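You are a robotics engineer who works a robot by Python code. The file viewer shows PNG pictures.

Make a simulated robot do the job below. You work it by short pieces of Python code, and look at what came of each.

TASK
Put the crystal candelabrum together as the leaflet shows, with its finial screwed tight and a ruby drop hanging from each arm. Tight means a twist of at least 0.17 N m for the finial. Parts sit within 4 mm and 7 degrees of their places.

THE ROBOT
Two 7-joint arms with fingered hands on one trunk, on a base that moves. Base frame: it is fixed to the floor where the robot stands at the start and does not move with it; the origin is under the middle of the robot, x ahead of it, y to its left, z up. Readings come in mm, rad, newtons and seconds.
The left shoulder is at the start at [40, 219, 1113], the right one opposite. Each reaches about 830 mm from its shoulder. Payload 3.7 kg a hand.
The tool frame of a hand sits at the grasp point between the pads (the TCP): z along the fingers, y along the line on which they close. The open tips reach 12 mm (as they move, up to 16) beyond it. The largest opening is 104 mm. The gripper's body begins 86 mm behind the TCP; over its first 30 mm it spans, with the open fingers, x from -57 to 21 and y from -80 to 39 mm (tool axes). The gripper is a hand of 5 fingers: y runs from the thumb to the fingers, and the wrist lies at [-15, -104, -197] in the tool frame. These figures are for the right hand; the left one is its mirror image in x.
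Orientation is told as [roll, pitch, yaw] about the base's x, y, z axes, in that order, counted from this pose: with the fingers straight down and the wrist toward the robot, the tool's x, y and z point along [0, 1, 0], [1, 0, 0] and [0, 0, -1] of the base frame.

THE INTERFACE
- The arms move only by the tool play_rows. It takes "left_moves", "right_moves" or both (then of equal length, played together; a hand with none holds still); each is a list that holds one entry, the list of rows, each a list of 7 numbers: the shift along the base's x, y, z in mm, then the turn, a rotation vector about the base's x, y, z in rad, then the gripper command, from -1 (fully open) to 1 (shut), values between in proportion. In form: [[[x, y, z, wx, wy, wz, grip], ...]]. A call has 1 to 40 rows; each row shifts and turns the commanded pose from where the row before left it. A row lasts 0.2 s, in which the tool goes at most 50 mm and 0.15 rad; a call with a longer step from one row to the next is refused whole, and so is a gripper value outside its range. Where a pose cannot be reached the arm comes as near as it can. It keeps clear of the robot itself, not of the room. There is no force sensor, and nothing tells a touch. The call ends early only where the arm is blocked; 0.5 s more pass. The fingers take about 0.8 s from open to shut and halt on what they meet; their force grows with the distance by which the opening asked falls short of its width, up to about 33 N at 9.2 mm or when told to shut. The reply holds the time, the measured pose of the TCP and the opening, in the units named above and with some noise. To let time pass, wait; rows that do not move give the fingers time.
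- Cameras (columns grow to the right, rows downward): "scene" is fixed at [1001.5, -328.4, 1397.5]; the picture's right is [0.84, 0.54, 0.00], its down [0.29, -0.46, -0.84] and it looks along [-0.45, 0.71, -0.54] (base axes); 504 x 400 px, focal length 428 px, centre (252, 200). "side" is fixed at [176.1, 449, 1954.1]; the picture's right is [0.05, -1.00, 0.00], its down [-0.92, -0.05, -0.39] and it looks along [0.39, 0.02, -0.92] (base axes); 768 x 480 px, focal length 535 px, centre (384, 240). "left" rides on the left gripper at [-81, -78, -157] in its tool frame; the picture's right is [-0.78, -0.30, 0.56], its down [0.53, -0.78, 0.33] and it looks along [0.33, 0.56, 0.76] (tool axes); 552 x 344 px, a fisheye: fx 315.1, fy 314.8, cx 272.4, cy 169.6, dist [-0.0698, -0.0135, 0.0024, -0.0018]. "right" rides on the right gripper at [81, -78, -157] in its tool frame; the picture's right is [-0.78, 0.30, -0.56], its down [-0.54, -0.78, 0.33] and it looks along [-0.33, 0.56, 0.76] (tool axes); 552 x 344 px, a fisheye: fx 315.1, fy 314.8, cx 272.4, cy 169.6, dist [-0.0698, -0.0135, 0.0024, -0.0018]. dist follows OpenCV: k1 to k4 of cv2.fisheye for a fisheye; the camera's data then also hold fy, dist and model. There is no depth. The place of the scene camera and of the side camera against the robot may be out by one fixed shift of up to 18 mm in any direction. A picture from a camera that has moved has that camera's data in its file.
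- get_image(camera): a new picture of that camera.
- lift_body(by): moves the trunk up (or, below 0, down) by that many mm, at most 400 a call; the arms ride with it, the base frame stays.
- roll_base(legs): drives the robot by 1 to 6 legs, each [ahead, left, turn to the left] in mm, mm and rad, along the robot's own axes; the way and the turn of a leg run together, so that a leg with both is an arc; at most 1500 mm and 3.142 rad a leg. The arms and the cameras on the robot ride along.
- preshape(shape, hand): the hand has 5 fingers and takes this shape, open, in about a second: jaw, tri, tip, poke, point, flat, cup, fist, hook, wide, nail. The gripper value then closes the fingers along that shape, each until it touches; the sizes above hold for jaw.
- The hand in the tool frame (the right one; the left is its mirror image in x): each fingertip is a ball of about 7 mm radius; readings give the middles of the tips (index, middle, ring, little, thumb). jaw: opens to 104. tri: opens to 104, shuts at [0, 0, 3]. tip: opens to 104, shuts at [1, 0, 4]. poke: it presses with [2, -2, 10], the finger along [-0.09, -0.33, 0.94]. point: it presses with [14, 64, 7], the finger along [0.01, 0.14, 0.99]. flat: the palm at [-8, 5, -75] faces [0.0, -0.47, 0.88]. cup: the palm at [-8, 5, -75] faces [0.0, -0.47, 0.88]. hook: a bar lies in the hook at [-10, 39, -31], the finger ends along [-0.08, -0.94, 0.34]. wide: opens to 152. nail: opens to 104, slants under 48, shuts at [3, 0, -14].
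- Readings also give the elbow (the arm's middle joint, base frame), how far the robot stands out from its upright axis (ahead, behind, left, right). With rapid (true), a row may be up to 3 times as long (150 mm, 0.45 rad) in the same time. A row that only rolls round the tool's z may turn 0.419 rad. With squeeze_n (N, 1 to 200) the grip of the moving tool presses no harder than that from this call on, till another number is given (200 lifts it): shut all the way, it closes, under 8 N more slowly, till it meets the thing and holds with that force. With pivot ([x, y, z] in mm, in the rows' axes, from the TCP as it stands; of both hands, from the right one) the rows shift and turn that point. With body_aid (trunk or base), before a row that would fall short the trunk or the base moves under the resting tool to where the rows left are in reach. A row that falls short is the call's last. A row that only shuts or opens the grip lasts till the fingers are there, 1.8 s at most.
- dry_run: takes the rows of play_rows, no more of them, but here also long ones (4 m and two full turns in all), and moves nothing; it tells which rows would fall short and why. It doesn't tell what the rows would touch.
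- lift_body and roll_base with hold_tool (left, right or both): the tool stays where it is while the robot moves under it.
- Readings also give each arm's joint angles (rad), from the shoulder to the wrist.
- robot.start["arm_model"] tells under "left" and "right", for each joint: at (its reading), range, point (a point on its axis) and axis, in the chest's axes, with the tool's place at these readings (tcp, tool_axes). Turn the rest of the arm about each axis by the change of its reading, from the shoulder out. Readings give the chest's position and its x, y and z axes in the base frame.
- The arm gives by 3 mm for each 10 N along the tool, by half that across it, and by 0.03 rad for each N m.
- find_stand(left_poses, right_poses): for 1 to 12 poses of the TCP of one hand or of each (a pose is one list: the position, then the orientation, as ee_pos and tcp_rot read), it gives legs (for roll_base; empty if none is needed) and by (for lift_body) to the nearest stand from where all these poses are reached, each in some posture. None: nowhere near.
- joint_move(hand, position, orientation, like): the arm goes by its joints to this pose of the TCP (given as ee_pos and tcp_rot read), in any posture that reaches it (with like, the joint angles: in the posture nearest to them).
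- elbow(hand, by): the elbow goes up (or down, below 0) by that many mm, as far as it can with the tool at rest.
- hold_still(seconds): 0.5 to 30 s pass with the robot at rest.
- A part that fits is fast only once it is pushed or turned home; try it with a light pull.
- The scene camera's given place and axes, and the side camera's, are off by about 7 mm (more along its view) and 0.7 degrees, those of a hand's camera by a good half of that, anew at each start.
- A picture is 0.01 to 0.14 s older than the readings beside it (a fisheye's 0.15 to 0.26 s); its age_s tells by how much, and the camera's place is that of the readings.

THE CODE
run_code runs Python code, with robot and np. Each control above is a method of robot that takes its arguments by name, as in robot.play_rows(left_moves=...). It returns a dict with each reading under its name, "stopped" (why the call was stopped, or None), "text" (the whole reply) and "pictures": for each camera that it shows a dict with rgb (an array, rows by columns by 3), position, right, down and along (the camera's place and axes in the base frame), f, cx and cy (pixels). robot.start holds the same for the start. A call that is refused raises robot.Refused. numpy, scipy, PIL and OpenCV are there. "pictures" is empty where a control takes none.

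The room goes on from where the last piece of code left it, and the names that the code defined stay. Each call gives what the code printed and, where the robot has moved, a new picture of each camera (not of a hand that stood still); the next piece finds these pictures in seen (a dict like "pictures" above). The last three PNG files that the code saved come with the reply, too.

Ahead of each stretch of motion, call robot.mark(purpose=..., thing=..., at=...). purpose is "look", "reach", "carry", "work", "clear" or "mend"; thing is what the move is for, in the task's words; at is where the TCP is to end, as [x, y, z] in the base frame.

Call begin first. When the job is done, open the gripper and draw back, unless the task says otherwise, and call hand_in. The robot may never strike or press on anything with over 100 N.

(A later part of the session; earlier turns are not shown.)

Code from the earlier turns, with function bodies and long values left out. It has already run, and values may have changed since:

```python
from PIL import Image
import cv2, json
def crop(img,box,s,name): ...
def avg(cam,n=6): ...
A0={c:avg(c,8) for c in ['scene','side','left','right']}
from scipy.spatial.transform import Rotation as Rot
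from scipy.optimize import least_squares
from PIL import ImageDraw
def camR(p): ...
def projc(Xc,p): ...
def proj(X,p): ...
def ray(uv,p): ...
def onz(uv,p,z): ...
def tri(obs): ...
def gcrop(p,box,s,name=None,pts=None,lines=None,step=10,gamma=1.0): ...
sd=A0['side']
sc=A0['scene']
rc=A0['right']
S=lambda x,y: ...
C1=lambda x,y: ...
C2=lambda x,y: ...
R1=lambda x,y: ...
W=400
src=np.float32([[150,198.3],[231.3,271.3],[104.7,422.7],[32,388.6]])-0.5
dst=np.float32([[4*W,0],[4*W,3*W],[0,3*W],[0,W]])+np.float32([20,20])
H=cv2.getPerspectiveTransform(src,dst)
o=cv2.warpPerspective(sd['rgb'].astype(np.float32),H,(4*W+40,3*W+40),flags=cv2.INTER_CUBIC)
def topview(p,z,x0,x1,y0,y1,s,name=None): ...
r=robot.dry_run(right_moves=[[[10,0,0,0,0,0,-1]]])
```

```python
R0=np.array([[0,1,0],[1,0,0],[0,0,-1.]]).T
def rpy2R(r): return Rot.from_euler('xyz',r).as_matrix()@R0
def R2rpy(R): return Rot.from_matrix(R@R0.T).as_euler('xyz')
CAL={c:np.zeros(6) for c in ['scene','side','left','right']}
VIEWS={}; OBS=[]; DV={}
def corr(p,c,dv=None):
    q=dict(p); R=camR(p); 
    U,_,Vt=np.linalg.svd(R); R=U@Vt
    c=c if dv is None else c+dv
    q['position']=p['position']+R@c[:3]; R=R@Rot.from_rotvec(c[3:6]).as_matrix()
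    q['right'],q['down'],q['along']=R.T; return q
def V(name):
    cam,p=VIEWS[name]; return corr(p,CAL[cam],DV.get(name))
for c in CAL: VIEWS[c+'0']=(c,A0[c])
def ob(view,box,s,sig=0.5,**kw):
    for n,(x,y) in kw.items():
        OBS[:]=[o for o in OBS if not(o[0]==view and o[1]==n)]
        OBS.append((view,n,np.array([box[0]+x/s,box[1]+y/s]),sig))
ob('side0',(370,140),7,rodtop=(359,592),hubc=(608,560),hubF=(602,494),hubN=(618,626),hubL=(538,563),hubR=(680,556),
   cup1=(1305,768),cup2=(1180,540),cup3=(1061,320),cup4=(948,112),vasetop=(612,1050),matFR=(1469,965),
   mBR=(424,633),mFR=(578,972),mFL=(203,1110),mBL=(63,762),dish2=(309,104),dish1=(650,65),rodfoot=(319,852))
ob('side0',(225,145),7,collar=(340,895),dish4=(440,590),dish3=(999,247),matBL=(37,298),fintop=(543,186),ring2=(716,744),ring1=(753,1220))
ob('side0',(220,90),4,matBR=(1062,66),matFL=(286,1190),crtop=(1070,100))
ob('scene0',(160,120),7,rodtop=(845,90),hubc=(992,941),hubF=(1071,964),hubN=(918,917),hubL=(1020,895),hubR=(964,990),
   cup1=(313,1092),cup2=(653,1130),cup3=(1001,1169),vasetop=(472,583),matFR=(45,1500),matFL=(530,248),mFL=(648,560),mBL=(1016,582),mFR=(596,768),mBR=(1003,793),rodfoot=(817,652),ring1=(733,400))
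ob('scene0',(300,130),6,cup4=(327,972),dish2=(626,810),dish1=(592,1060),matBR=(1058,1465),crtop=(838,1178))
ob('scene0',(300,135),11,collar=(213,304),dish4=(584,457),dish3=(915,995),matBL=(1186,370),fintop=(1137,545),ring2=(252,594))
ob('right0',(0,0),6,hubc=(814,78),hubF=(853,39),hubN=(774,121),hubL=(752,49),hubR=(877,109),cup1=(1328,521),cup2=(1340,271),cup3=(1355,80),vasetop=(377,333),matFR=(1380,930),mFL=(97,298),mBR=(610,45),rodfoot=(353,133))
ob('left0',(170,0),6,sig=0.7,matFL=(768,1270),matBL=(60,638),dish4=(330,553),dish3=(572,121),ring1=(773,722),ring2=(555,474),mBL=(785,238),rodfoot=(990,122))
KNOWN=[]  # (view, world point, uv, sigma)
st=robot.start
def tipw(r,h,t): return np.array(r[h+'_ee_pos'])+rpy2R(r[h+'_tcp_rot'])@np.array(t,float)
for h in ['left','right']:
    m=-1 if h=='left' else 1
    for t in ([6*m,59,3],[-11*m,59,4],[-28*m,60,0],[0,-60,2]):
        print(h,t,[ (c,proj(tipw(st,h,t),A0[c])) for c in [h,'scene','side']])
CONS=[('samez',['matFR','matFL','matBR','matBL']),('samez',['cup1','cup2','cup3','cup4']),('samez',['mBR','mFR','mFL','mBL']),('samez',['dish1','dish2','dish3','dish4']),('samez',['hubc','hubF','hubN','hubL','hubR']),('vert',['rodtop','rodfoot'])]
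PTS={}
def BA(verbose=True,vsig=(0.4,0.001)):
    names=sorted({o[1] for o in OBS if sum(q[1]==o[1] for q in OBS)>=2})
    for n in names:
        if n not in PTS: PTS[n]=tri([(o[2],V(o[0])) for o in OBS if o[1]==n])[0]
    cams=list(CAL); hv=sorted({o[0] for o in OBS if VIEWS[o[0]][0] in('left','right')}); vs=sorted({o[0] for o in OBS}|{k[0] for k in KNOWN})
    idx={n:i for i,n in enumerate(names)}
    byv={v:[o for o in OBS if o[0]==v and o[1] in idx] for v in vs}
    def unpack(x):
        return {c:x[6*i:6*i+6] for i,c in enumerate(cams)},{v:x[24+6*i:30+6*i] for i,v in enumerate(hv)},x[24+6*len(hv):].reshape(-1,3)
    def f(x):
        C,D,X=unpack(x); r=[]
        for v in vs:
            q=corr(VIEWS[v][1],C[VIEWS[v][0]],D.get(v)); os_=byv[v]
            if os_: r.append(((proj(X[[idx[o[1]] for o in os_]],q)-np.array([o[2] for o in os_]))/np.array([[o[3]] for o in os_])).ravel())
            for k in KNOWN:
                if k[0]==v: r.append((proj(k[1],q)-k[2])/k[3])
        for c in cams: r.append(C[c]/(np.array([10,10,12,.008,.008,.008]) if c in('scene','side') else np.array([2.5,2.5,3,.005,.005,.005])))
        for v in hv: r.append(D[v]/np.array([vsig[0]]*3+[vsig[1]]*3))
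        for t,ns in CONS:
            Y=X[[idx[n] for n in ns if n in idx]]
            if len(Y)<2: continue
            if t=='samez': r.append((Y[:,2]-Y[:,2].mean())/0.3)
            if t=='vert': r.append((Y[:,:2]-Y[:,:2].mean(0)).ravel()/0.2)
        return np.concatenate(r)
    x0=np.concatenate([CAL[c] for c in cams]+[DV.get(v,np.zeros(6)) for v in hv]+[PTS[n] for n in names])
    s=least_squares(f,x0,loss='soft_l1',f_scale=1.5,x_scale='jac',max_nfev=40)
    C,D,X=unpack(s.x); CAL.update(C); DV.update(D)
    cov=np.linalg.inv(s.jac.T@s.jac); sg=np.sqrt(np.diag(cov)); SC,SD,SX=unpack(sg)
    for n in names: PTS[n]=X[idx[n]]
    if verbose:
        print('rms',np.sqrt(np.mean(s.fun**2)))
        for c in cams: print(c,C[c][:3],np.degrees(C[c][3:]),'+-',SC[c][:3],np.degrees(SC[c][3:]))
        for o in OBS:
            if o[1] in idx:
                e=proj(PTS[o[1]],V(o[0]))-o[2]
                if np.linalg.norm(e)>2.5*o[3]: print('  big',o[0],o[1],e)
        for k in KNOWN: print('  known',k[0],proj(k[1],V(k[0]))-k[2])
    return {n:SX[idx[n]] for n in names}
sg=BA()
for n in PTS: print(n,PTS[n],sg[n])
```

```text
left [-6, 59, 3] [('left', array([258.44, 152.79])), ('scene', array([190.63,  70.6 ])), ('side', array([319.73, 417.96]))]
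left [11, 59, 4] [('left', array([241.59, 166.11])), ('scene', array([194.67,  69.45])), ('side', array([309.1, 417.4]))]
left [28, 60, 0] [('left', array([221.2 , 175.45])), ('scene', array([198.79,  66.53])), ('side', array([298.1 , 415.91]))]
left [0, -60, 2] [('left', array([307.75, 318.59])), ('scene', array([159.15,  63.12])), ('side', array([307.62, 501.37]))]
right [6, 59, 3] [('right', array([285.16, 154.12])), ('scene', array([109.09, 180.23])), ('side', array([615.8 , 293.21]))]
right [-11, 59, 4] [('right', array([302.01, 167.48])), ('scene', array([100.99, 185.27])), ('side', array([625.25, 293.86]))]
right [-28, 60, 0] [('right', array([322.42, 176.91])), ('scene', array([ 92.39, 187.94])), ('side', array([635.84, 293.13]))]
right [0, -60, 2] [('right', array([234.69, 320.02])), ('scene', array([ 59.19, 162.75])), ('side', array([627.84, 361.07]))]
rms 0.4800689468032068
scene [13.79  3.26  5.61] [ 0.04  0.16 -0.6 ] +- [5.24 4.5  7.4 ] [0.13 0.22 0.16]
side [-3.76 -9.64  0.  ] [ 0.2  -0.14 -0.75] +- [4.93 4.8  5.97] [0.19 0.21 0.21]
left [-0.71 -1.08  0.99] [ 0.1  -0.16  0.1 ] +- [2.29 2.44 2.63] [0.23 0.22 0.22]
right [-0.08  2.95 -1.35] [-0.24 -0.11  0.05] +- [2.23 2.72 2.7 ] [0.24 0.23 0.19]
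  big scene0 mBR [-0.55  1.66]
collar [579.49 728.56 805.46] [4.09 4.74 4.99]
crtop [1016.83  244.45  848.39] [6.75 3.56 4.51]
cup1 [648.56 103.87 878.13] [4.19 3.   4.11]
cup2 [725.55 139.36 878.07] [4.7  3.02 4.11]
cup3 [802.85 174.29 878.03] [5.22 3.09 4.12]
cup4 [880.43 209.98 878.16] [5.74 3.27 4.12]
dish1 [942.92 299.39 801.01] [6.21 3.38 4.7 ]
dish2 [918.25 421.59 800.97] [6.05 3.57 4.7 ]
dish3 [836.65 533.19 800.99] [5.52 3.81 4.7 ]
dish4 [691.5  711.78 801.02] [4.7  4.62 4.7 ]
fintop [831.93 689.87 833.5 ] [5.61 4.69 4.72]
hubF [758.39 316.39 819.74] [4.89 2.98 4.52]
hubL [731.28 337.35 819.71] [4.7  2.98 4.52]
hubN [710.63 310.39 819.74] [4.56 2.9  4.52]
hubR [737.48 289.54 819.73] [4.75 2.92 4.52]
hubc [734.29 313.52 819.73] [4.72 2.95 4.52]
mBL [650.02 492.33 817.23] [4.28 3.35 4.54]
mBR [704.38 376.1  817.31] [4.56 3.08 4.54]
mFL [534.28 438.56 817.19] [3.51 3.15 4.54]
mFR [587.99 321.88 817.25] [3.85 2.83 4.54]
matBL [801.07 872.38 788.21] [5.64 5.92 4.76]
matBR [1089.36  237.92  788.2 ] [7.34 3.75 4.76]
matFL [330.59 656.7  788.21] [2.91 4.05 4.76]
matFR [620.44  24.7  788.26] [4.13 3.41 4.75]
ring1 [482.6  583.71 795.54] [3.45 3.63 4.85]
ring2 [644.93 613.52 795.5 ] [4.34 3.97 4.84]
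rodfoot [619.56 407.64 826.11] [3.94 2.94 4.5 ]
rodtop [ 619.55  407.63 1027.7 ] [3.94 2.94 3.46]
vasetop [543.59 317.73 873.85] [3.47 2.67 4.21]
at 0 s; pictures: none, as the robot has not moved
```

```python
PSI=np.radians(24.6); RT=Rot.from_euler('z',PSI).as_matrix(); OT=np.array([619.6,407.6,0.])
def T2W(p): return np.asarray(p,float)@RT.T+OT
def W2T(p): return (np.asarray(p,float)-OT)@RT
for n in PTS: print(n,W2T(PTS[n]))
print('robot',W2T([0,0,0]))
# table edge, base radius
s_=V('side0'); 
print('edge',[W2T(onz(uv,s_,778)) for uv in [(440,339),(560,297),(250,411),(640,268)]])
print('base front', [onz((524,454),s_,z) for z in (200,250,300)], tri([((524,454),s_),((118,372),V('scene0'))]))
AM=robot.start['arm_model']
def rodr(a,t):
    K=np.array([[0,-a[2],a[1]],[a[2],0,-a[0]],[-a[1],a[0],0]]); return np.eye(3)+np.sin(t)*K+(1-np.cos(t))*K@K
AX={h:np.array(AM[h]['axis'])/np.linalg.norm(AM[h]['axis'],axis=1)[:,None] for h in AM}
PT={h:np.array(AM[h]['point']) for h in AM}; QR={h:np.array(AM[h]['range']) for h in AM}
def fk(h,q):
    R=np.eye(3); t=np.zeros(3); ps=[]; ax=[]
    for i in range(7):
        a=AX[h][i]; p=PT[h][i]; ps.append(R@p+t); ax.append(R@a)
        Ri=rodr(a,q[i]-AM[h]['at'][i]); t=R@(p-Ri@p)+t; R=R@Ri
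    return R@np.array(AM[h]['tcp'])+t, R@np.array(AM[h]['tool_axes']).T, np.array(ps), np.array(ax)
def ik(h,p,R,q0,it=60,marg=0.05,pull=0.0):
    q=np.array(q0,float); lo=QR[h][:,0]+marg; hi=QR[h][:,1]-marg; mid=(lo+hi)/2
    for k in range(it):
        t,Rq,ps,ax=fk(h,q); e=np.r_[(p-t)/200,Rot.from_matrix(R@Rq.T).as_rotvec()]
        if np.linalg.norm(e)<1e-3 and (pull==0 or k>15): break
        J=np.vstack([np.cross(ax,t-ps).T/200,ax.T]); w=np.ones(7)
        for rep in range(2):
            Jw=J*w; Ji=Jw.T@np.linalg.inv(Jw@Jw.T+2e-3*np.eye(6)); dq=Ji@e
            if pull and k<it-10: dq+=(np.eye(7)-Ji@Jw)@(-pull*((q-mid)/(hi-lo)*2)**3)*w
            bl=((q<=lo+1e-6)&(dq<0))|((q>=hi-1e-6)&(dq>0))
            if not bl.any(): break
            w[bl]=0
        dq*=min(1,0.4/max(1e-9,np.abs(dq).max())); q=np.clip(q+dq,lo,hi)
    t,Rq,ps,ax=fk(h,q); return q,np.linalg.norm(p-t),np.linalg.norm(Rot.from_matrix(R@Rq.T).as_rotvec())
for h in AM:
    t,R,ps,ax=fk(h,np.zeros(7)); print(h,t,'\n',R,'\n',ps,'\n',ax)
```

```text
collar [ 97.13 308.52 805.46]
crtop [ 293.25 -313.7   848.39]
cup1 [-100.1  -288.22  878.13]
cup2 [ -15.32 -288.    878.07]
cup3 [  69.49 -288.41  878.03]
cup4 [ 154.89 -288.26  878.16]
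dish1 [ 248.93 -232.98  801.01]
dish2 [ 277.37 -111.6   800.97]
dish3 [249.63  23.83 800.99]
dish4 [192.   246.64 801.02]
fintop [310.56 168.26 833.5 ]
hubF [  88.23 -140.71  819.74]
hubL [  72.3  -110.36  819.71]
hubN [  42.3  -126.28  819.74]
hubR [  58.04 -156.42  819.73]
hubc [  65.12 -133.29  819.73]
mBL [ 62.93  64.37 817.23]
mBR [ 63.97 -63.94 817.31]
mFL [-64.69  63.66 817.19]
mFR [-64.42 -64.78 817.25]
matBL [358.48 347.06 788.21]
matBR [ 356.48 -349.83  788.2 ]
matFL [-159.08  346.8   788.21]
matFR [-158.63 -348.49  788.26]
ring1 [-51.25 217.16 795.54]
ring2 [108.75 176.69 795.5 ]
rodfoot [ -0.03   0.05 826.11]
rodtop [  -0.04    0.05 1027.7 ]
vasetop [-106.52  -50.07  873.85]
robot [-733.04 -112.68    0.  ]
edge [array([-173.2 ,    8.29,  778.  ]), array([-181.63, -287.83,  778.  ]), array([-171.7 ,  443.38,  778.  ]), array([-185.4 , -497.63,  778.  ])]
base front [array([255.64,  24.3 , 200.  ]), array([253.62,  36.5 , 250.  ]), array([251.61,  48.7 , 300.  ])] (array([274.53,  85.67, 335.68]), [array([-10.3,  -9.9]), array([-13.9,   1.6])])
left [   4.62  203.52 -837.53] 
 [[ 0.   0.8 -0.6]
 [ 1.   0.   0. ]
 [ 0.  -0.6 -0.8]] 
 [[  40.1   148.1    -7.1 ]
 [  40.14  216.6    -6.95]
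 [  40.11  216.81 -102.13]
 [  60.    217.34 -324.2 ]
 [  39.99  217.57 -417.99]
 [  39.96  217.96 -617.1 ]
 [  39.89  218.1  -672.16]] 
 [[ 0. -1. -0.]
 [ 1. -0. -0.]
 [ 0. -0.  1.]
 [-0. -1. -0.]
 [ 0. -0.  1.]
 [-0. -1. -0.]
 [ 0. -0.  1.]]
right [   4.73 -204.81 -838.37] 
 [[ 0.   0.8 -0.6]
 [ 1.   0.   0. ]
 [ 0.  -0.6 -0.8]] 
 [[  40.1  -153.2    -7.8 ]
 [  40.15 -221.7    -7.98]
 [  40.11 -221.54 -103.06]
 [  60.15 -221.1  -325.19]
 [  40.21 -220.83 -418.94]
 [  40.1  -220.34 -618.  ]
 [  40.06 -220.21 -673.06]] 
 [[ 0. -1. -0.]
 [-1.  0.  0.]
 [-0.  0. -1.]
 [-0. -1. -0.]
 [-0.  0. -1.]
 [ 0. -1. -0.]
 [-0.  0. -1.]]
at 0 s; pictures: none, as the robot has not moved
```

```python
def ori(h,yaw=0,tilt=0,pitch=0):
    "orientation in table frame; tilt: index side up; pitch: fingers forward; degrees"
    s=1 if h=='right' else -1
    return Rot.from_euler('z',np.radians(yaw)).as_matrix()@Rot.from_euler('y',-np.radians(pitch)).as_matrix()@Rot.from_euler('x',s*np.radians(tilt)).as_matrix()@R0
QN=np.array([0.6,0.7,-0.5,1.3,0.8,-1.0,0.0])
def marg(h,q): return np.min(np.minimum(q-QR[h][:,0],QR[h][:,1]-q))
def test(h,p,R,stand,q0=QN):
    ub,vb,zc=stand[:3]; Rb=Rot.from_euler('z',np.radians(stand[3] if len(stand)>3 else 0)).as_matrix()
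    pc=Rb.T@(np.array(p,float)-[ub,vb,zc]); q,ep,er=ik(h,pc,Rb.T@R,q0,pull=0.15)
    t,Rq,ps,ax=fk(h,q); ps=ps@Rb.T+[ub,vb,zc]
    return q,ep,er,ps
KEY=[('collar','left',(97,308,798),(0,25,0)),('collar top','left',(0,0,1045),(0,25,0)),('collar bot','left',(0,0,836),(0,25,0)),
('bal','right',(-106,-50,835),(0,25,0)),('bal top','right',(0,0,1085),(0,25,0)),('bal bot','right',(0,0,890),(0,25,0)),
('hub','right',(65,-133,810),(-17,25,0)),('hub top','right',(0,0,1055),(0,25,0)),
('cr','right',(293,-314,822),(0,0,0)),('cr top','right',(0,0,1065),(0,0,0)),
('fin','left',(310,168,800),(0,0,0)),('fin+90','left',(0,0,1035),(90,0,0)),('fin+45','left',(0,0,1035),(45,0,0)),('fin-90','left',(0,0,1035),(-90,0,0)),('fin-135','left',(0,0,1035),(-135,0,0)),
('arm1','right',(-100,-205,850),(0,0,0)),('arm4','right',(155,-205,850),(0,0,0)),
('armR','right',(0,-50,980),(0,0,0)),('armF','right',(50,0,980),(90,0,0)),('armN','right',(-50,0,980),(-90,0,0)),('armL','right',(0,50,980),(180,0,0)),
('dish2','right',(277,-112,796),(0,0,0)),('dishN','right',(-130,0,990),(30,0,0)),
('drop3','right',(325,100,795),(36,0,0)),('drop4','right',(335,235,795),(77,0,0)),('drop4','left',(335,235,795),(-103,0,0)),('drop2','left',(135,185,795),(-74,0,0))]
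for stand in [(-420,0,1120),(-360,0,1120)]:
    print(stand)
    for n,h,p,o in KEY:
        q,ep,er,ps=test(h,p,ori(h,*o),stand); print(f'{n:10s} {h:5s} err {ep:5.1f} {er:.2f} m {marg(h,q):.2f}',q,'elbow',ps[3].round(),'wr',ps[5].round())
print([W2T(onz((18,146),V('scene0'),z)) for z in (800,900,1000)],[onz((18,146),V('scene0'),z) for z in (700,800,900,1000)])
```

```text
(-420, 0, 1120)
collar     left  err   0.0 0.00 m 0.85 [ 0.35  0.9  -0.29  1.66  1.17 -1.01  0.36] elbow [-293.  463.  932.] wr [ -7. 405. 970.]
collar top left  err   0.1 0.00 m 0.31 [ 1.38  0.49 -0.97  2.18  1.04 -1.69  1.6 ] elbow [ -95.  351. 1071.] wr [-104.   97. 1217.]
collar bot left  err   0.0 0.00 m 0.33 [ 0.52  0.38 -0.81  2.18  0.35 -1.51  1.19] elbow [-219.  323.  860.] wr [-104.   97. 1008.]
bal        right err  21.9 0.07 m 0.05 [ 0.55  0.68 -1.02  2.46  0.4  -1.49  1.45] elbow [-237. -408.  897.] wr [-179. -141. 1004.]
bal top    right err   0.1 0.00 m 0.34 [ 1.56  0.49 -1.01  2.11  1.17 -1.67  1.63] elbow [ -92. -355. 1119.] wr [-104.  -97. 1257.]
bal bot    right err   0.1 0.00 m 0.29 [ 0.72  0.4  -0.85  2.23  0.48 -1.63  1.31] elbow [-172. -329.  897.] wr [-104.  -97. 1062.]
hub        right err   0.0 0.00 m 0.43 [ 0.39  0.54 -0.54  2.08  0.35 -1.39  1.18] elbow [-260. -377.  862.] wr [ -63. -195.  982.]
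hub top    right err   0.1 0.00 m 0.32 [ 1.44  0.48 -0.99  2.16  1.07 -1.69  1.62] elbow [ -92. -353. 1085.] wr [-104.  -97. 1227.]
cr         right err   0.0 0.00 m 0.68 [ 1.13  0.4  -0.62  0.71  0.68 -1.05  0.07] elbow [-104. -333.  999.] wr [ 189. -329. 1019.]
cr top     right err   0.0 0.00 m 0.28 [ 1.92  0.33 -1.42  1.95  1.33 -1.72  1.58] elbow [ -93. -305. 1221.] wr [-104.  -15. 1262.]
fin        left  err   0.1 0.00 m 0.52 [ 1.17  0.12 -0.72  0.56  0.52 -0.97  0.3 ] elbow [ -82.  242. 1005.] wr [205. 183. 997.]
fin+90     left  err  96.4 0.78 m 0.05 [ 0.39 -0.35 -0.73  2.07 -1.18 -1.96  1.28] elbow [-254.   96.  847.] wr [-137.  -30. 1086.]
fin+45     left  err   0.0 0.00 m 0.17 [ 2.12  0.09 -1.73  1.74  1.63 -1.84  2.32] elbow [-107.  226. 1275.] wr [ -84.  -63. 1232.]
fin-90     left  err   0.0 0.00 m 0.49 [ 1.41  0.43 -0.96  1.73  1.7  -1.51 -0.28] elbow [ -86.  333. 1078.] wr [  15.  104. 1232.]
fin-135    left  err   0.0 0.00 m 0.21 [ 1.51  0.25 -1.07  1.34  2.03 -1.8  -1.1 ] elbow [ -68.  279. 1105.] wr [  84.   63. 1232.]
arm1       right err  30.7 0.14 m 0.05 [ 1.02  1.11 -1.23  2.46  0.81 -1.5   1.28] elbow [-243. -498. 1035.] wr [-146. -222. 1052.]
arm4       right err   0.0 0.00 m 0.55 [ 0.86  0.6  -0.73  1.69  0.59 -1.45  0.67] elbow [-167. -390.  947.] wr [  51. -220. 1047.]
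armR       right err   0.1 0.00 m 0.23 [ 1.61  0.49 -1.37  2.16  1.06 -1.77  1.56] elbow [ -91. -354. 1126.] wr [-104.  -65. 1177.]
armF       right err   0.0 0.00 m 0.53 [ 1.32  0.37 -0.98  1.55  1.61 -1.48 -0.47] elbow [ -85. -321. 1048.] wr [  65. -104. 1177.]
armN       right err  88.7 0.70 m 0.05 [ 0.1  -0.35 -0.88  2.19 -1.3  -1.96  1.38] elbow [-339.  -97.  822.] wr [-200.   29. 1048.]
armL       right err   0.0 0.00 m 0.05 [ 1.71 -0.1  -1.58  0.9   2.27 -1.96 -2.  ] elbow [ -69. -171. 1155.] wr [ 104.   65. 1177.]
dish2      right err   0.0 0.00 m 0.53 [ 1.08  0.12 -0.8   0.84  0.43 -1.11  0.52] elbow [ -95. -247.  974.] wr [ 173. -127.  993.]
dishN      right err   0.4 0.00 m 0.05 [ 1.91  0.43 -1.5   2.46  1.28 -1.45  1.58] elbow [-100. -335. 1212.] wr [-212.  -65. 1188.]
drop3      right err  86.2 0.04 m 0.07 [ 1.28 -0.33 -1.38  0.1   1.47 -0.67 -0.3 ] elbow [ -97.  -99. 1033.] wr [166.   6. 957.]
drop4      right err 206.3 0.16 m 0.05 [ 1.23 -0.35 -1.1   0.08  1.45 -0.85 -1.03] elbow [-102.  -96. 1022.] wr [156.  10. 932.]
drop4      left  err 133.6 0.19 m 0.44 [ 1.25  0.31 -0.77  0.48  1.33 -1.57 -1.77] elbow [ -85.  300. 1031.] wr [ 209.  304. 1024.]
drop2      left  err   0.0 0.00 m 0.68 [ 0.92  0.59 -0.77  1.24  1.45 -1.32 -0.94] elbow [-156.  383.  960.] wr [121. 290. 992.]
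(-360, 0, 1120)
collar     left  err   0.0 0.00 m 0.63 [ 0.08  1.05 -0.17  1.88  1.19 -0.91  0.46] elbow [-288.  490.  954.] wr [ -7. 405. 970.]
collar top left  err   0.1 0.00 m 0.14 [ 1.56  0.54 -1.1   2.37  1.16 -1.67  1.86] elbow [ -39.  366. 1119.] wr [-104.   97. 1217.]
collar bot left  err   0.1 0.00 m 0.14 [ 0.39  0.38 -0.84  2.37  0.23 -1.61  1.22] elbow [-192.  322.  842.] wr [-104.   97. 1008.]
bal        right err  55.6 0.18 m 0.05 [ 0.75  0.66 -1.28  2.46  0.47 -1.53  1.64] elbow [-137. -400.  923.] wr [-131. -118. 1002.]
bal top    right err   0.1 0.00 m 0.22 [ 1.7   0.52 -1.09  2.29  1.29 -1.66  1.86] elbow [ -40. -365. 1157.] wr [-104.  -97. 1257.]
bal bot    right err   0.1 0.00 m 0.09 [ 0.65  0.38 -0.9   2.42  0.4  -1.77  1.39] elbow [-129. -326.  880.] wr [-104.  -97. 1062.]
hub        right err   0.0 0.00 m 0.22 [ 0.24  0.6  -0.52  2.29  0.29 -1.44  1.24] elbow [-241. -391.  855.] wr [ -63. -195.  982.]
hub top    right err   0.1 0.00 m 0.17 [ 1.6   0.52 -1.11  2.34  1.19 -1.67  1.87] elbow [ -37. -365. 1129.] wr [-104.  -97. 1227.]
cr         right err   0.0 0.00 m 0.82 [ 0.93  0.59 -0.63  1.19  0.69 -1.19  0.27] elbow [ -93. -387.  963.] wr [ 189. -329. 1019.]
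cr top     right err   0.0 0.00 m 0.28 [ 2.04  0.32 -1.44  2.12  1.46 -1.72  1.78] elbow [ -47. -303. 1253.] wr [-104.  -15. 1262.]
fin        left  err   0.0 0.00 m 0.72 [ 0.97  0.32 -0.75  1.11  0.49 -1.19  0.5 ] elbow [-59. 303. 953.] wr [206. 183. 997.]
fin+90     left  err 103.6 0.79 m 0.05 [ 0.15 -0.35 -0.93  2.26 -1.42 -1.96  1.25] elbow [-265.   93.  825.] wr [-158.  -29. 1070.]
fin+45     left  err   0.1 0.00 m 0.19 [ 2.21  0.08 -1.72  1.91  1.78 -1.82  2.49] elbow [ -64.  221. 1301.] wr [ -84.  -63. 1232.]
fin-90     left  err   0.0 0.00 m 0.52 [ 1.4   0.48 -0.95  1.96  1.71 -1.48 -0.1 ] elbow [ -33.  349. 1077.] wr [  15.  104. 1232.]
fin-135    left  err   0.0 0.00 m 0.30 [ 1.48  0.33 -1.05  1.63  2.07 -1.71 -0.91] elbow [ -15.  303. 1094.] wr [  84.   63. 1232.]
arm1       right err  58.4 0.30 m 0.05 [ 1.19  1.15 -1.41  2.46  0.99 -1.46  1.3 ] elbow [-181. -503. 1059.] wr [ -85. -225. 1055.]
arm4       right err   0.0 0.00 m 0.48 [ 0.76  0.71 -0.73  1.95  0.6  -1.53  0.79] elbow [-138. -419.  942.] wr [  51. -220. 1047.]
armR       right err   0.1 0.00 m 0.17 [ 1.77  0.48 -1.48  2.34  1.2  -1.76  1.81] elbow [ -35. -350. 1171.] wr [-104.  -65. 1177.]
armF       right err   0.0 0.00 m 0.55 [ 1.28  0.45 -0.98  1.81  1.6  -1.45 -0.28] elbow [ -35. -344. 1040.] wr [  65. -104. 1177.]
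armN       right err  93.4 0.67 m 0.05 [-0.16 -0.35 -1.09  2.33 -1.53 -1.96  1.4 ] elbow [-358.  -95.  823.] wr [-216.   29. 1048.]
armL       right err   0.0 0.00 m 0.08 [ 1.57 -0.   -1.35  1.26  2.16 -1.93 -1.69] elbow [  -3. -201. 1116.] wr [ 104.   65. 1177.]
dish2      right err   0.0 0.00 m 0.67 [ 0.92  0.26 -0.81  1.27  0.4  -1.3   0.66] elbow [ -64. -290.  936.] wr [ 173. -127.  993.]
dishN      right err  16.8 0.09 m 0.05 [ 2.13  0.26 -1.53  2.46  1.5  -1.38  1.76] elbow [ -57. -285. 1279.] wr [-194.  -36. 1202.]
drop3      right err  31.9 0.02 m 0.22 [ 1.26 -0.18 -1.31  0.48  1.12 -0.78  0.04] elbow [ -24. -145. 1024.] wr [216.  18. 980.]
drop4      right err  78.6 0.32 m 0.05 [ 1.3  -0.35 -1.36  0.28  1.68 -0.63 -0.91] elbow [ -39.  -94. 1038.] wr [204.  61. 983.]
drop4      left  err  86.6 0.13 m 0.39 [ 1.24  0.33 -0.75  0.48  1.37 -1.61 -1.77] elbow [ -27.  305. 1027.] wr [ 266.  314. 1017.]
drop2      left  err   0.0 0.00 m 0.73 [ 0.78  0.74 -0.76  1.56  1.46 -1.28 -0.79] elbow [-138.  422.  952.] wr [121. 290. 992.]
[array([-838.72,  278.7 ,  800.  ]), array([-687.84,   92.45,  900.  ]), array([-536.95,  -93.79, 1000.  ])] [array([-473.74,  418.39,  700.  ]), array([-259.01,  311.86,  800.  ]), array([-44.29, 205.33, 900.  ]), array([ 170.43,   98.8 , 1000.  ])]
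at 0 s; pictures: none, as the robot has not moved
```

```python
from scipy.spatial.transform import Slerp
from scipy.ndimage import gaussian_filter1d
s_=V('side0'); c_=V('scene0')
LEAF={}
for n,a,b in [('TR',(142,184.7),(387.5,68)),('BR',(235,270.5),(334.3,157.8)),('BL',(104.3,427),(269,112.5))]:
    X,e=tri([(a,s_),(b,c_)]); LEAF[n]=W2T(X); print(n,LEAF[n],e)
LAST=dict(robot.start); LOG=[]
CMD={h:[np.array(LAST[h+'_ee_pos'],float),rpy2R(LAST[h+'_tcp_rot'])] for h in('left','right')}; GRIP={'left':-1.0,'right':-1.0}
def gw(w): return float(np.clip(1-2*w/104,-1,1))
def poseT(h,r=None):
    r=r or LAST; return W2T(r[h+'_ee_pos']),RT.T@rpy2R(r[h+'_tcp_rot'])
def cmdT(h): return W2T(CMD[h][0]),RT.T@CMD[h][1]
def standT():
    x,y,a=LAST['robot x, y, heading']; c=W2T(LAST['chest position']); return (c[0],c[1],c[2],np.degrees(a-PSI))
def upd(r,hs=('left','right'),pr=True):
    LAST.update({k:v for k,v in r.items() if k not in('pictures',)}); LOG.append({k:v for k,v in r.items() if k!='pictures'})
    if r.get('stopped'): print('STOPPED:',r['stopped']); print(r['text'][:600])
    if pr:
        for h in hs:
            p,R=poseT(h); pc,Rc=cmdT(h)
            print(f"t={LAST['time']} {h} T",p,'d',p-pc,'drot',np.degrees(Rot.from_matrix(R@Rc.T).as_rotvec()),'w',LAST[h+'_grip_width'],'q',np.array(LAST[h+'_joint angles']),'elb',W2T(LAST[h+'_elbow']).round(),'chest',LAST['chest position'][2])
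    return r
def resync(h): CMD[h]=[np.array(LAST[h+'_ee_pos'],float),rpy2R(LAST[h+'_tcp_rot'])]
def mkpath(h,wps,v=40,w=0.13,n=None,rnd=0.0,ease=True):
    "wps: list of (p,R,grip) in the table frame (None keeps the last). returns poses per row"
    p,R=cmdT(h); P_=[p];R_=[R];G_=[GRIP[h]]
    for a in wps:
        a=list(a)+[None]*(3-len(a))
        P_.append(P_[-1] if a[0] is None else np.array(a[0],float)); R_.append(R_[-1] if a[1] is None else a[1]); G_.append(G_[-1] if a[2] is None else a[2])
    d=[max(np.linalg.norm(P_[i+1]-P_[i])/v,Rot.from_matrix(R_[i+1]@R_[i].T).magnitude()/w,1e-3) for i in range(len(wps))]
    s=np.r_[0,np.cumsum(d)]; L=s[-1]; M=600; ss=np.linspace(0,L,M)
    Pd=np.stack([np.interp(ss,s,np.array(P_)[:,k]) for k in range(3)],1); Gd=np.interp(ss,s,G_)
    Q=Slerp(s,Rot.from_matrix(R_))(np.clip(ss,0,L)).as_quat()
    for i in range(1,M):
        if Q[i]@Q[i-1]<0: Q[i]*=-1
    if rnd>0 and len(wps)>1:
        def sm(A):
            B=np.vstack([2*A[0]-A[:0:-1],A,2*A[-1]-A[-2::-1]]); return gaussian_filter1d(B,rnd/L*M,axis=0,mode='nearest')[M-1:2*M-1]
        Pd=sm(Pd); Q=sm(Q)
    N=n or int(np.ceil(L+(2 if ease and L>1.5 else 0)))
    N=max(N,1); e=min(2.0,N/2) if ease else 1e-3
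    tt=np.linspace(0,N,N*50+1); vel=np.clip(np.minimum(tt,N-tt)/e,0,1); cs=np.r_[0,np.cumsum((vel[1:]+vel[:-1])/2)]; fr=(cs/cs[-1])[50::50]*(M-1)
    out=[]
    for f in fr:
        i=min(int(f),M-2); a=f-i
        out.append((Pd[i]*(1-a)+Pd[i+1]*a,Rot.from_quat(Q[i]*(1-a)+Q[i+1]*a).as_matrix(),float(Gd[i]*(1-a)+Gd[i+1]*a)))
    out[-1]=(P_[-1],R_[-1],float(G_[-1]))
    return out
def torows(h,path,start=None):
    p,R=start or CMD[h]; rows=[]
    for a,b,g in path:
        a=T2W(a); b=RT@b; rows.append([*map(float,a-p),*map(float,Rot.from_matrix(b@R.T).as_rotvec()),float(np.clip(g,-1,1))]); p,R=a,b
    return rows
def dry(**paths):
    N=max(len(p) for p in paths.values()); k=int(np.ceil(N/40))
    kw={h+'_moves':[torows(h,(p+[p[-1]]*(N-len(p)))[::-1][::k][::-1])] for h,p in paths.items()}
    r=robot.dry_run(**kw); return r['text']
def play(squeeze=None,pr=True,**paths):
    N=max(len(p) for p in paths.values()); paths={h:p+[p[-1]]*(N-len(p)) for h,p in paths.items()}
    for i in range(0,N,40):
        kw={h+'_moves':[torows(h,p[i:i+40])] for h,p in paths.items()}
        if squeeze is not None: kw['squeeze_n']=squeeze
        r=robot.play_rows(**kw)
        for h,p in paths.items():
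            a,b,g=p[i:i+40][-1]; CMD[h]=[T2W(a),RT@b]; GRIP[h]=g
        upd(r,tuple(paths),pr)
        if r.get('stopped'):
            for h in paths: resync(h)
            break
    return r
def grip(h,g,squeeze=None,n=1):
    p,R=cmdT(h); return play(squeeze=squeeze,**{h:[(p,R,g)]*n})
def mark(purpose,thing,pT): robot.mark(purpose=purpose,thing=thing,at=[round(float(x),1) for x in T2W(pT)])
def leg_to(u,v,hd):
    x,y,a=LAST['robot x, y, heading']; d=T2W([u,v,0])[:2]-[x,y]; th=np.radians(hd)+PSI-a
    d=np.array([[np.cos(a),np.sin(a)],[-np.sin(a),np.cos(a)]])@d
    if abs(th)>1e-4: d=np.linalg.solve(np.array([[np.sin(th),-(1-np.cos(th))],[1-np.cos(th),np.sin(th)]])/th,d)
    return [float(d[0]),float(d[1]),float(th)]
print(leg_to(-420,0,0))
for stand in [(-420,0,1120),(-420,0,1170)]:
  for n,h,p,o in [('ready','right',(-120,-130,980),(45,25,0)),('bal','right',(-106,-50,835),(45,25,0)),('bal','right',(-106,-50,835),(60,25,0)),('baltop','right',(0,0,1085),(45,25,0)),('balbot','right',(0,0,890),(45,25,0)),
     ('collar','left',(97,308,798),(20,25,0)),('collar top','left',(0,0,1045),(-30,25,0)),('collar bot','left',(0,0,836),(-30,25,0)),('fin','left',(310,168,805),(0,0,0))]:
    q,ep,er,ps=test(h,p,ori(h,*o),stand); print(f'{n:10s} {h:5s} err {ep:5.1f} {er:.2f} m {marg(h,q):.2f}',q,'elbow',ps[3].round(),'wr',ps[5].round())
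```

```text
TR [ 268.82  479.81 1041.35] [array([-0.4, -1. ]), array([-0.7,  0.4])]
BR [144.38 392.7  782.5 ] [array([-0.1, -0.2]), array([-0.1,  0.1])]
BL [-96.8  732.24 785.06] [array([0.1, 0.1]), array([ 0.1, -0. ])]
[285.3682055754983, 179.6895079908988, 0.4323509959906051]
ready      right err   0.0 0.00 m 0.13 [ 0.78  1.06 -0.47  2.39  1.71 -1.33  0.51] elbow [-253. -494. 1008.] wr [-125. -272. 1152.]
bal        right err   0.0 0.00 m 0.23 [ 0.49  0.75 -0.74  2.29  1.12 -1.22  0.45] elbow [-253. -428.  906.] wr [-111. -192. 1007.]
bal        right err   0.0 0.00 m 0.36 [ 0.6   0.72 -0.79  2.16  1.36 -1.26  0.15] elbow [-229. -421.  916.] wr [ -74. -189. 1007.]
baltop     right err   0.0 0.00 m 0.52 [ 1.39  0.47 -0.83  1.81  1.58 -1.49  0.63] elbow [ -93. -354. 1074.] wr [  -5. -142. 1257.]
balbot     right err   0.0 0.00 m 0.61 [ 0.87  0.51 -0.83  1.91  1.24 -1.3   0.43] elbow [-154. -363.  939.] wr [  -5. -142. 1062.]
collar     left  err   0.0 0.00 m 0.67 [ 0.26  0.86 -0.25  1.84  0.75 -1.06  0.9 ] elbow [-308.  455.  915.] wr [-34. 363. 970.]
collar top left  err   0.1 0.00 m 0.51 [ 1.28  0.53 -0.84  2.    1.34 -1.47  0.94] elbow [-107.  365. 1045.] wr [ -42.  136. 1217.]
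collar bot left  err   0.0 0.00 m 0.51 [ 0.66  0.51 -0.8   2.    0.9  -1.24  0.65] elbow [-196.  360.  897.] wr [ -42.  136. 1008.]
fin        left  err   0.0 0.00 m 0.53 [ 1.18  0.13 -0.72  0.57  0.52 -0.99  0.3 ] elbow [ -82.  243. 1006.] wr [ 205.  183. 1002.]
ready      right err   0.0 0.00 m 0.12 [ 0.57  1.06 -0.46  2.4   1.58 -1.25  0.42] elbow [-277. -495. 1036.] wr [-125. -272. 1152.]
bal        right err   0.0 0.00 m 0.31 [ 0.36  0.73 -0.74  2.21  1.05 -1.13  0.33] elbow [-279. -422.  937.] wr [-111. -192. 1007.]
bal        right err   0.0 0.00 m 0.43 [ 0.48  0.7  -0.8   2.08  1.29 -1.19  0.03] elbow [-251. -415.  946.] wr [ -74. -189. 1007.]
baltop     right err   0.0 0.00 m 0.57 [ 1.26  0.5  -0.83  1.87  1.49 -1.44  0.6 ] elbow [-104. -360. 1087.] wr [  -5. -142. 1257.]
balbot     right err   0.0 0.00 m 0.65 [ 0.75  0.5  -0.83  1.87  1.16 -1.24  0.33] elbow [-175. -359.  962.] wr [  -5. -142. 1062.]
collar     left  err   0.0 0.00 m 0.76 [ 0.2   0.79 -0.26  1.75  0.7  -0.95  0.85] elbow [-317.  440.  946.] wr [-34. 363. 970.]
collar top left  err   0.0 0.00 m 0.46 [ 1.13  0.54 -0.83  2.05  1.23 -1.43  0.9 ] elbow [-122.  368. 1055.] wr [ -42.  136. 1217.]
collar bot left  err   0.0 0.00 m 0.58 [ 0.54  0.49 -0.79  1.93  0.84 -1.15  0.55] elbow [-221.  353.  924.] wr [ -42.  136. 1008.]
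fin        left  err   0.0 0.00 m 0.31 [ 1.18  0.06 -0.75  0.34  0.56 -0.8   0.25] elbow [ -81.  221. 1056.] wr [ 205.  183. 1002.]
at 0 s; pictures: none, as the robot has not moved
```

```python
def snap(cam,name,n=4):
    p=avg(cam,n); VIEWS[name]=(cam,p); return V(name)
Rr=ori('right',40,25,0); pr_=np.array([330,-150,1000.])
q,ep,er=ik('right',pr_-[0,0,1120],Rr,QN,pull=0.15); print(q,ep,er)
robot.mark(purpose='reach',thing='crystal baluster',at=[330,-150,1000])
r=robot.joint_move(hand='right',position=pr_.tolist(),orientation=R2rpy(Rr).tolist(),like=q.tolist())
CMD['right']=[pr_,Rr]; upd(r); print(r['text'])
snap('right','right1')
```

```text
[ 0.83  1.08 -0.45  2.3   1.73 -1.37  0.51] 0.03558198339482384 0.0001492470388436391
t=6.1 left T [-333.72  319.41 1077.6 ] d [-0.19 -1.13  8.1 ] drot [-0.15 -0.06  0.  ] w 103.7 q [ 1.71  2.23 -1.06  1.9   1.89 -1.56 -0.26] elb [-664.  383. 1097.] chest 1117.6
t=6.1 right T [-494.84 -385.39  999.2 ] d [ 0.59  1.05 -0.8 ] drot [-0.01 -0.24 -0.06] w 103.5 q [ 0.81  1.11 -0.46  2.3   1.73 -1.33  0.48] elb [-796. -634. 1020.] chest 1117.6
time: 6.1
left_ee_pos: [183.2, 559.1, 1077.6]
left_tcp_rot: [-0.001, -0.001, -0.001]
left_grip_width: 103.7
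left_shape: jaw
left_fingertips: [[-6.6, 57.6, 2.8], [11.0, 59.4, 4.3], [27.4, 59.5, -0.1], [42.6, 57.5, -18.4], [0.0, -58.7, 1.1]]
left_joint angles: [1.705, 2.232, -1.056, 1.895, 1.892, -1.564, -0.258]
left_elbow: [-143.8, 478.9, 1097.0]
right_ee_pos: [330.1, -148.8, 999.2]
right_tcp_rot: [0.435, -0.004, 0.697]
right_grip_width: 103.5
right_shape: jaw
right_fingertips: [[5.2, 58.0, 2.4], [-10.8, 58.4, 3.9], [-28.7, 60.3, 0.6], [-43.1, 56.8, -18.7], [-0.5, -58.5, 2.1]]
right_joint angles: [0.81, 1.11, -0.457, 2.299, 1.731, -1.326, 0.483]
right_elbow: [160.0, -500.0, 1020.4]
trunk travel left (down, up): [-350.0, 121.0]
robot x, y, heading: [-1.3, -1.4, -0.003]
stands out: [414.0, 376.0, 622.0, 576.0]
chest position: [-0.9, 0.9, 1117.6]
chest axes: [[1.0, 0.0, 0.0008], [0.0, 1.0, -0.0007], [-0.0008, 0.0007, 1.0]]
at 6 s; pictures: scene, right, left, side
```

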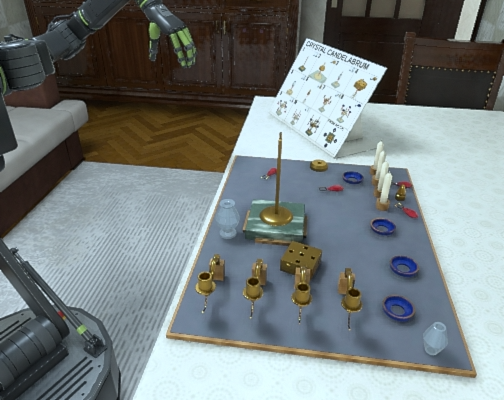

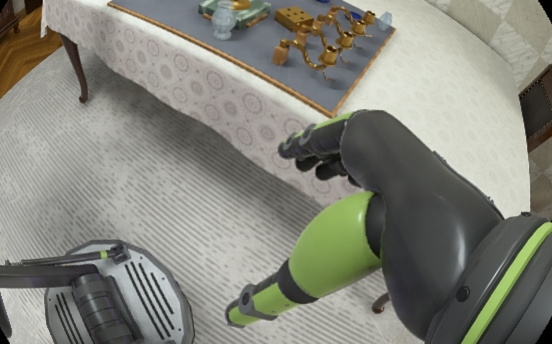

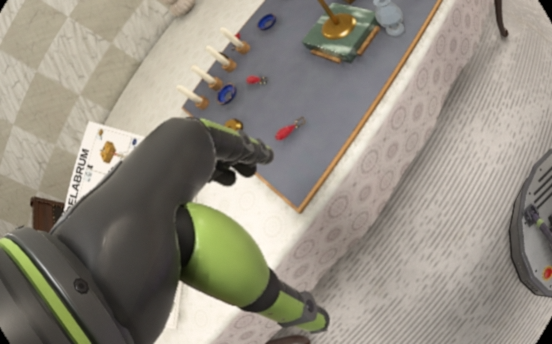

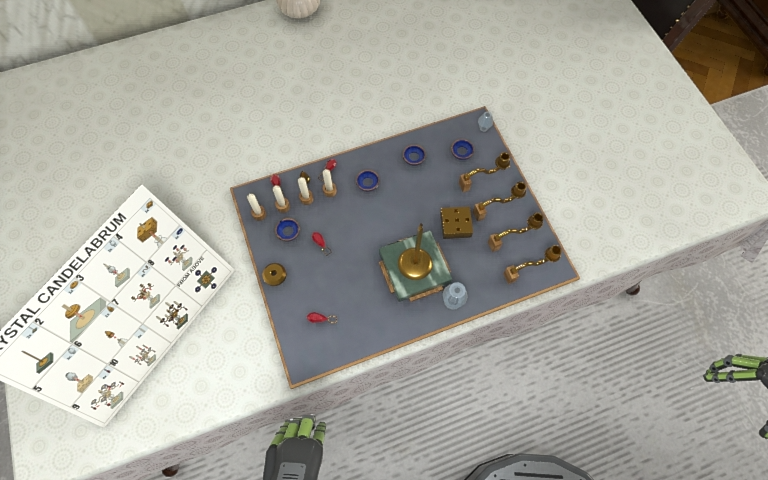

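```python
snap('left','left1')
mark('reach','brass collar',(-237,560,1078))
r=robot.roll_base(legs=[leg_to(-420,0,0)]); LAST.update({k:v for k,v in r.items() if k!='pictures'})
resync('left'); resync('right'); upd(r); print(standT()); print(r['text'][:200])
snap('left','left2'); snap('right','right2')
for h in('left','right'):
    p=VIEWS[h+'2'][1]; R=rpy2R(LAST[h+'_tcp_rot']); print(h,R.T@(p['position']-LAST[h+'_ee_pos']),(R.T@camR(p)).T.ravel()*100)
```

```text
t=8.8 left T [-248.14  561.12 1076.6 ] d [0. 0. 0.] drot [0. 0. 0.] w 103.7 q [ 1.71  2.23 -1.06  1.89  1.89 -1.56 -0.26] elb [-571.  482. 1100.] chest 1118.9
t=8.8 right T [ -95.65 -146.7   999.7 ] d [0. 0. 0.] drot [0. 0. 0.] w 103.5 q [ 0.82  1.11 -0.46  2.3   1.73 -1.33  0.49] elb [-264. -497. 1021.] chest 1118.9
(np.float64(-427.8368321563769), np.float64(1.4300525851305614), np.float64(1118.9), np.float64(0.552847206243137))
time: 8.8
left_ee_pos: [160.4, 814.5, 1076.6]
left_tcp_rot: [-0.002, -0.002, 0.436]
left_grip_width: 103.7
left_shape: jaw
left_fingertips: [[-6.6, 57.6, 2.8], [11.0, 59.4, 4.3], [27.4, 59.5, -0.1], [
left [ -81.42  -77.3  -157.09] [-77.73 -29.55  55.55  53.34 -77.77  33.26  33.37  55.48  76.21]
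right [  81.84  -77.51 -158.16] [-77.59  29.6  -55.7  -53.47 -77.72  33.16 -33.48  55.51  76.14]
at 9 s; pictures: scene, right, left, side
```

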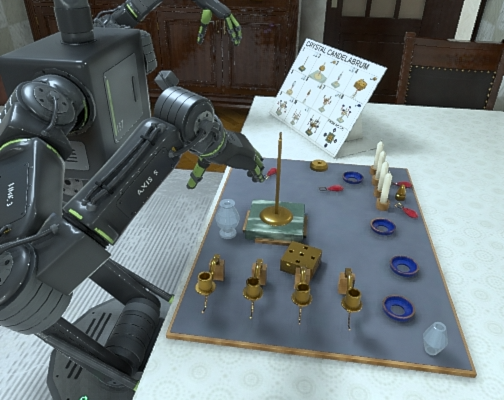

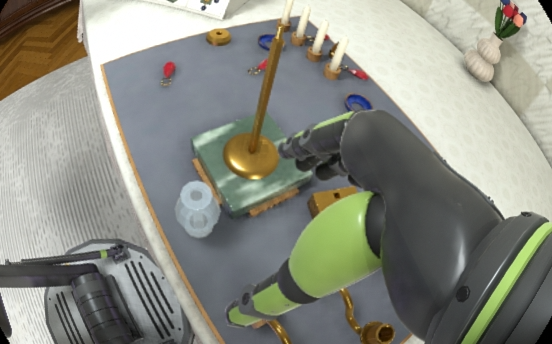

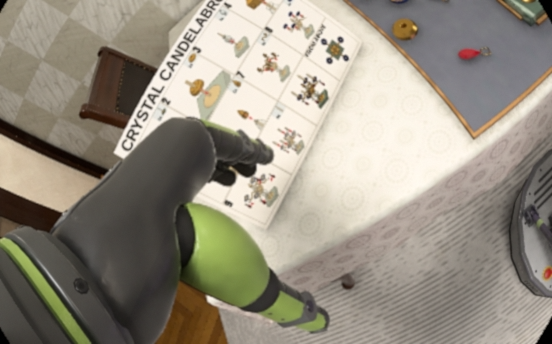

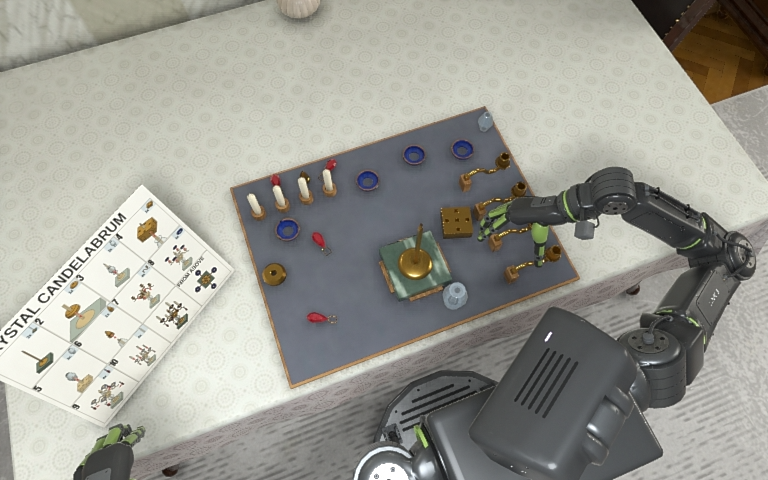

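```python
mark('reach','brass collar',(85,305,890))
r=robot.preshape(shape='tip',hand='left'); upd(r,('left',)); print(LAST['left_fingertips'])
pa=mkpath('left',[((85,305,890),ori('left',10,25,0),gw(80))])
print(len(pa),dry(left=pa))
```

```text
t=9.7 left T [-248.36  561.12 1084.9 ] d [-0.22 -0.01  8.3 ] drot [ 0.   -0.06 -0.  ] w 103.6 q [ 1.7   2.22 -1.03  1.89  1.9  -1.58 -0.25] elb [-569.  482. 1100.] chest 1118.9
[[0.0, 58.4, 2.9], [8.1, -4.2, -45.8], [25.7, -7.3, -53.7], [36.3, -8.8, -57.3], [0.0, -58.7, 1.1]]
14 every row is in reach
left fingertips at the last pose, as now bent (base frame): [[619.0, 752.0, 887.0], [552.0, 740.0, 928.0], [539.0, 753.0, 927.0], [531.0, 762.0, 926.0], [523.0, 686.0, 888.0]]
at 10 s; pictures: scene, right, left, side
```

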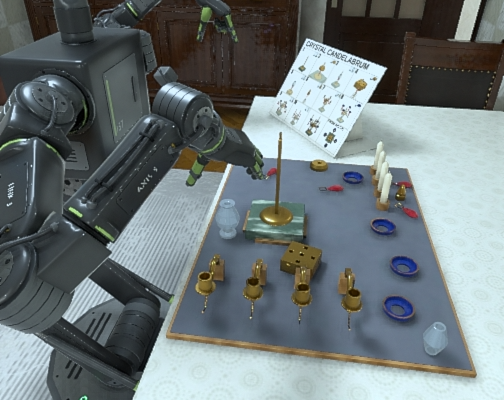

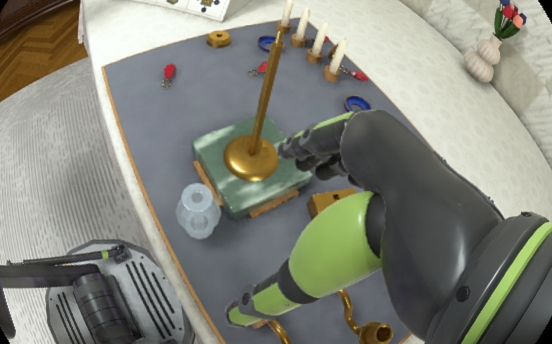

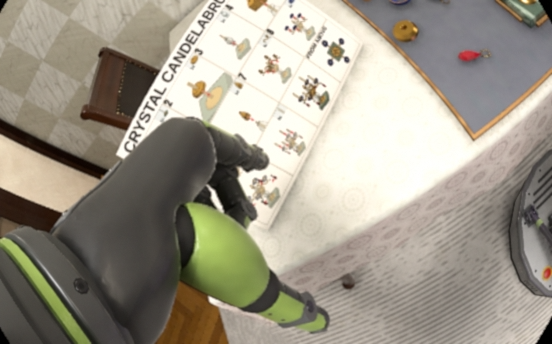

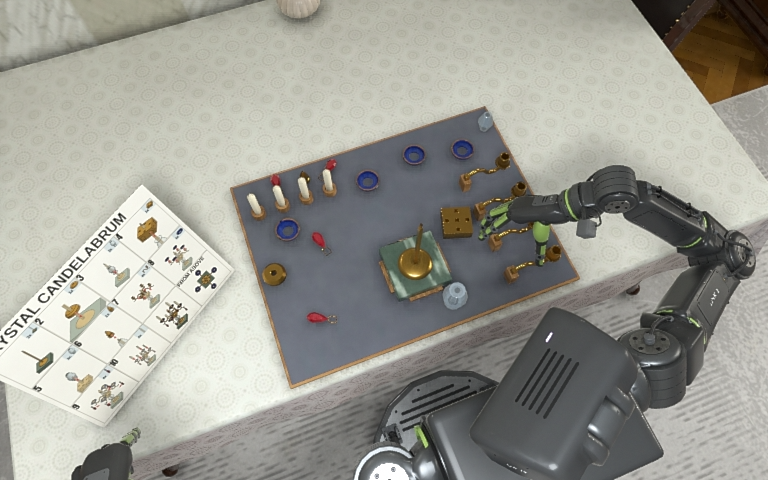

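```python
upd(r,('right',))
snap('right','right3'); snap('left','left3')
r=play(left=pa); upd(r,('right',)); print(LAST['left_fingertips'])
snap('left','left4')
CAMOFF={'left':np.array([-81.5,-77.5,-157.4]),'right':np.array([81.5,-77.5,-157.4])}
for h,v in(('left','left4'),('right','right3')):
    p=VIEWS[v][1]; R=rpy2R(LAST[h+'_tcp_rot']); print(h,R.T@(p['position']-LAST[h+'_ee_pos']),(R.T@camR(p)).T.ravel()*100)
```

```text
t=9.7 right T [ -96.85 -146.92 1006.2 ] d [-1.2  -0.22  6.5 ] drot [0.04 0.04 0.  ] w 103.5 q [ 0.84  1.1  -0.46  2.29  1.74 -1.35  0.5 ] elb [-260. -499. 1023.] chest 1118.9
t=13.8 left T [ 86.42 306.   893.  ] d [1.42 1.   3.  ] drot [-0.15 -0.03  0.18] w 78.9 q [ 1.35  1.31 -1.5   1.88  1.23 -0.72  1.01] elb [-292.  522. 1092.] chest 1121.7
t=13.8 right T [ -94.22 -146.69 1002.8 ] d [1.43 0.   3.1 ] drot [ 0.27 -0.14  0.06] w 103.5 q [ 0.82  1.11 -0.46  2.3   1.73 -1.33  0.49] elb [-262. -496. 1024.] chest 1121.7
[[-0.2, 47.1, 3.3], [9.2, -4.3, -48.0], [24.9, -7.1, -54.9], [36.5, -7.9, -62.4], [-0.2, -47.0, 2.7]]
left [ -80.96  -78.31 -155.43] [-77.66 -29.49  55.68  53.38 -77.72  33.3   33.44  55.58  76.1 ]
right [  84.87  -79.34 -161.47] [-77.64  29.69 -55.61 -53.35 -77.94  32.85 -33.58  55.17  76.34]
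at 14 s; pictures: scene, right, left, side
```

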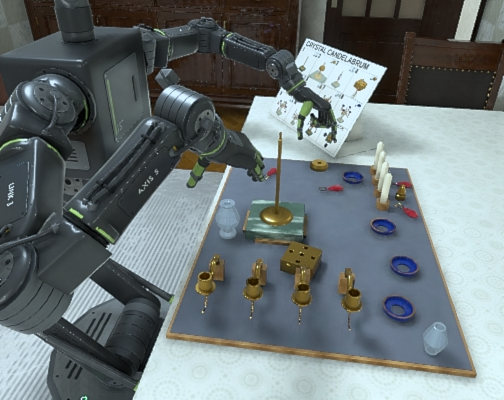

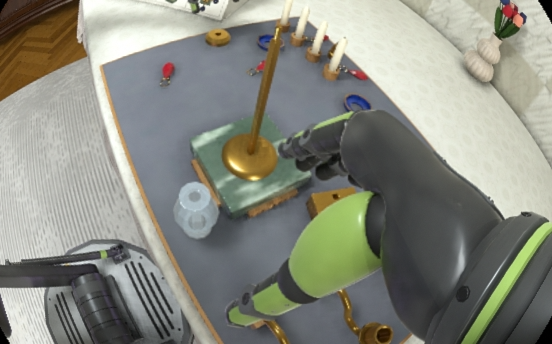

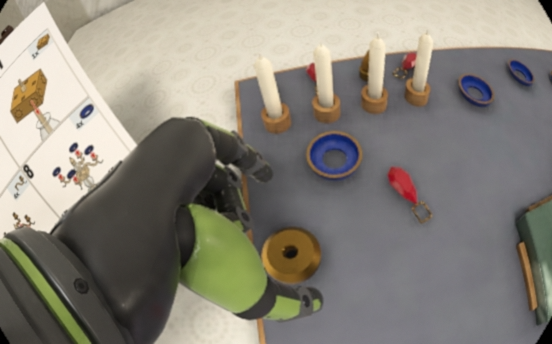

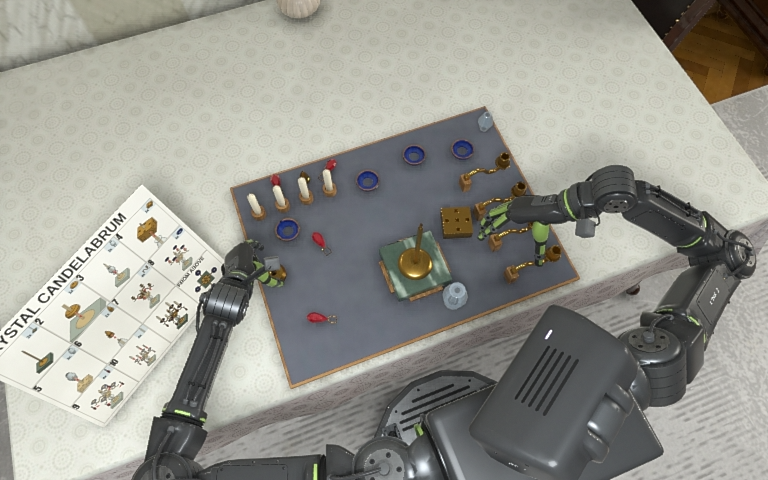

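```python
snap('right','right4')
def tcpcam(h,v=None):
    p=VIEWS[v][1] if v else robot.get_image(camera=h)['pictures'][h]
    Rc=camR(p); U,_,Vt=np.linalg.svd(Rc); Rc=U@Vt; R=Rc@CAMROT[h].T
    return W2T(p['position']-R@CAMOFF[h]),RT.T@R
def orth(M): U,_,Vt=np.linalg.svd(M); return U@Vt
CAMROT={'right':orth(np.array([[-.7766,.2957,-.5562],[-.5341,-.7774,.3322],[-.3342,.5552,.7616]]).T),'left':orth(np.array([[-.7766,-.2957,.5562],[.5341,-.7774,.3322],[.3342,.5552,.7616]]).T)}
for h in('left','right'):
    p,R=tcpcam(h); print(h,p-cmdT(h)[0],np.degrees(Rot.from_matrix(R@cmdT(h)[1].T).as_rotvec()))
def pp(v): return [proj(X,V(v)) for X in PTS.values() if (X-V(v)['position'])@V(v)['along']>0]
gcrop(V('left4'),(225,20,552,330),4.7,'a.png',pts=pp('left4'),gamma=0.85,step=20)
gcrop(V('right4'),(90,0,400,250),5,'b.png',pts=pp('right4'),gamma=0.85,step=20)
gcrop(V('right1'),(95,0,405,125),5,'c.png',pts=pp('right1'),gamma=0.85,step=20)
```

```text
left [0.81 0.61 1.05] [-0.13 -0.07  0.22]
right [ 0.69 -0.25  2.87] [ 0.23 -0.24  0.04]
at 14 s; pictures: a.png, b.png, c.png
```

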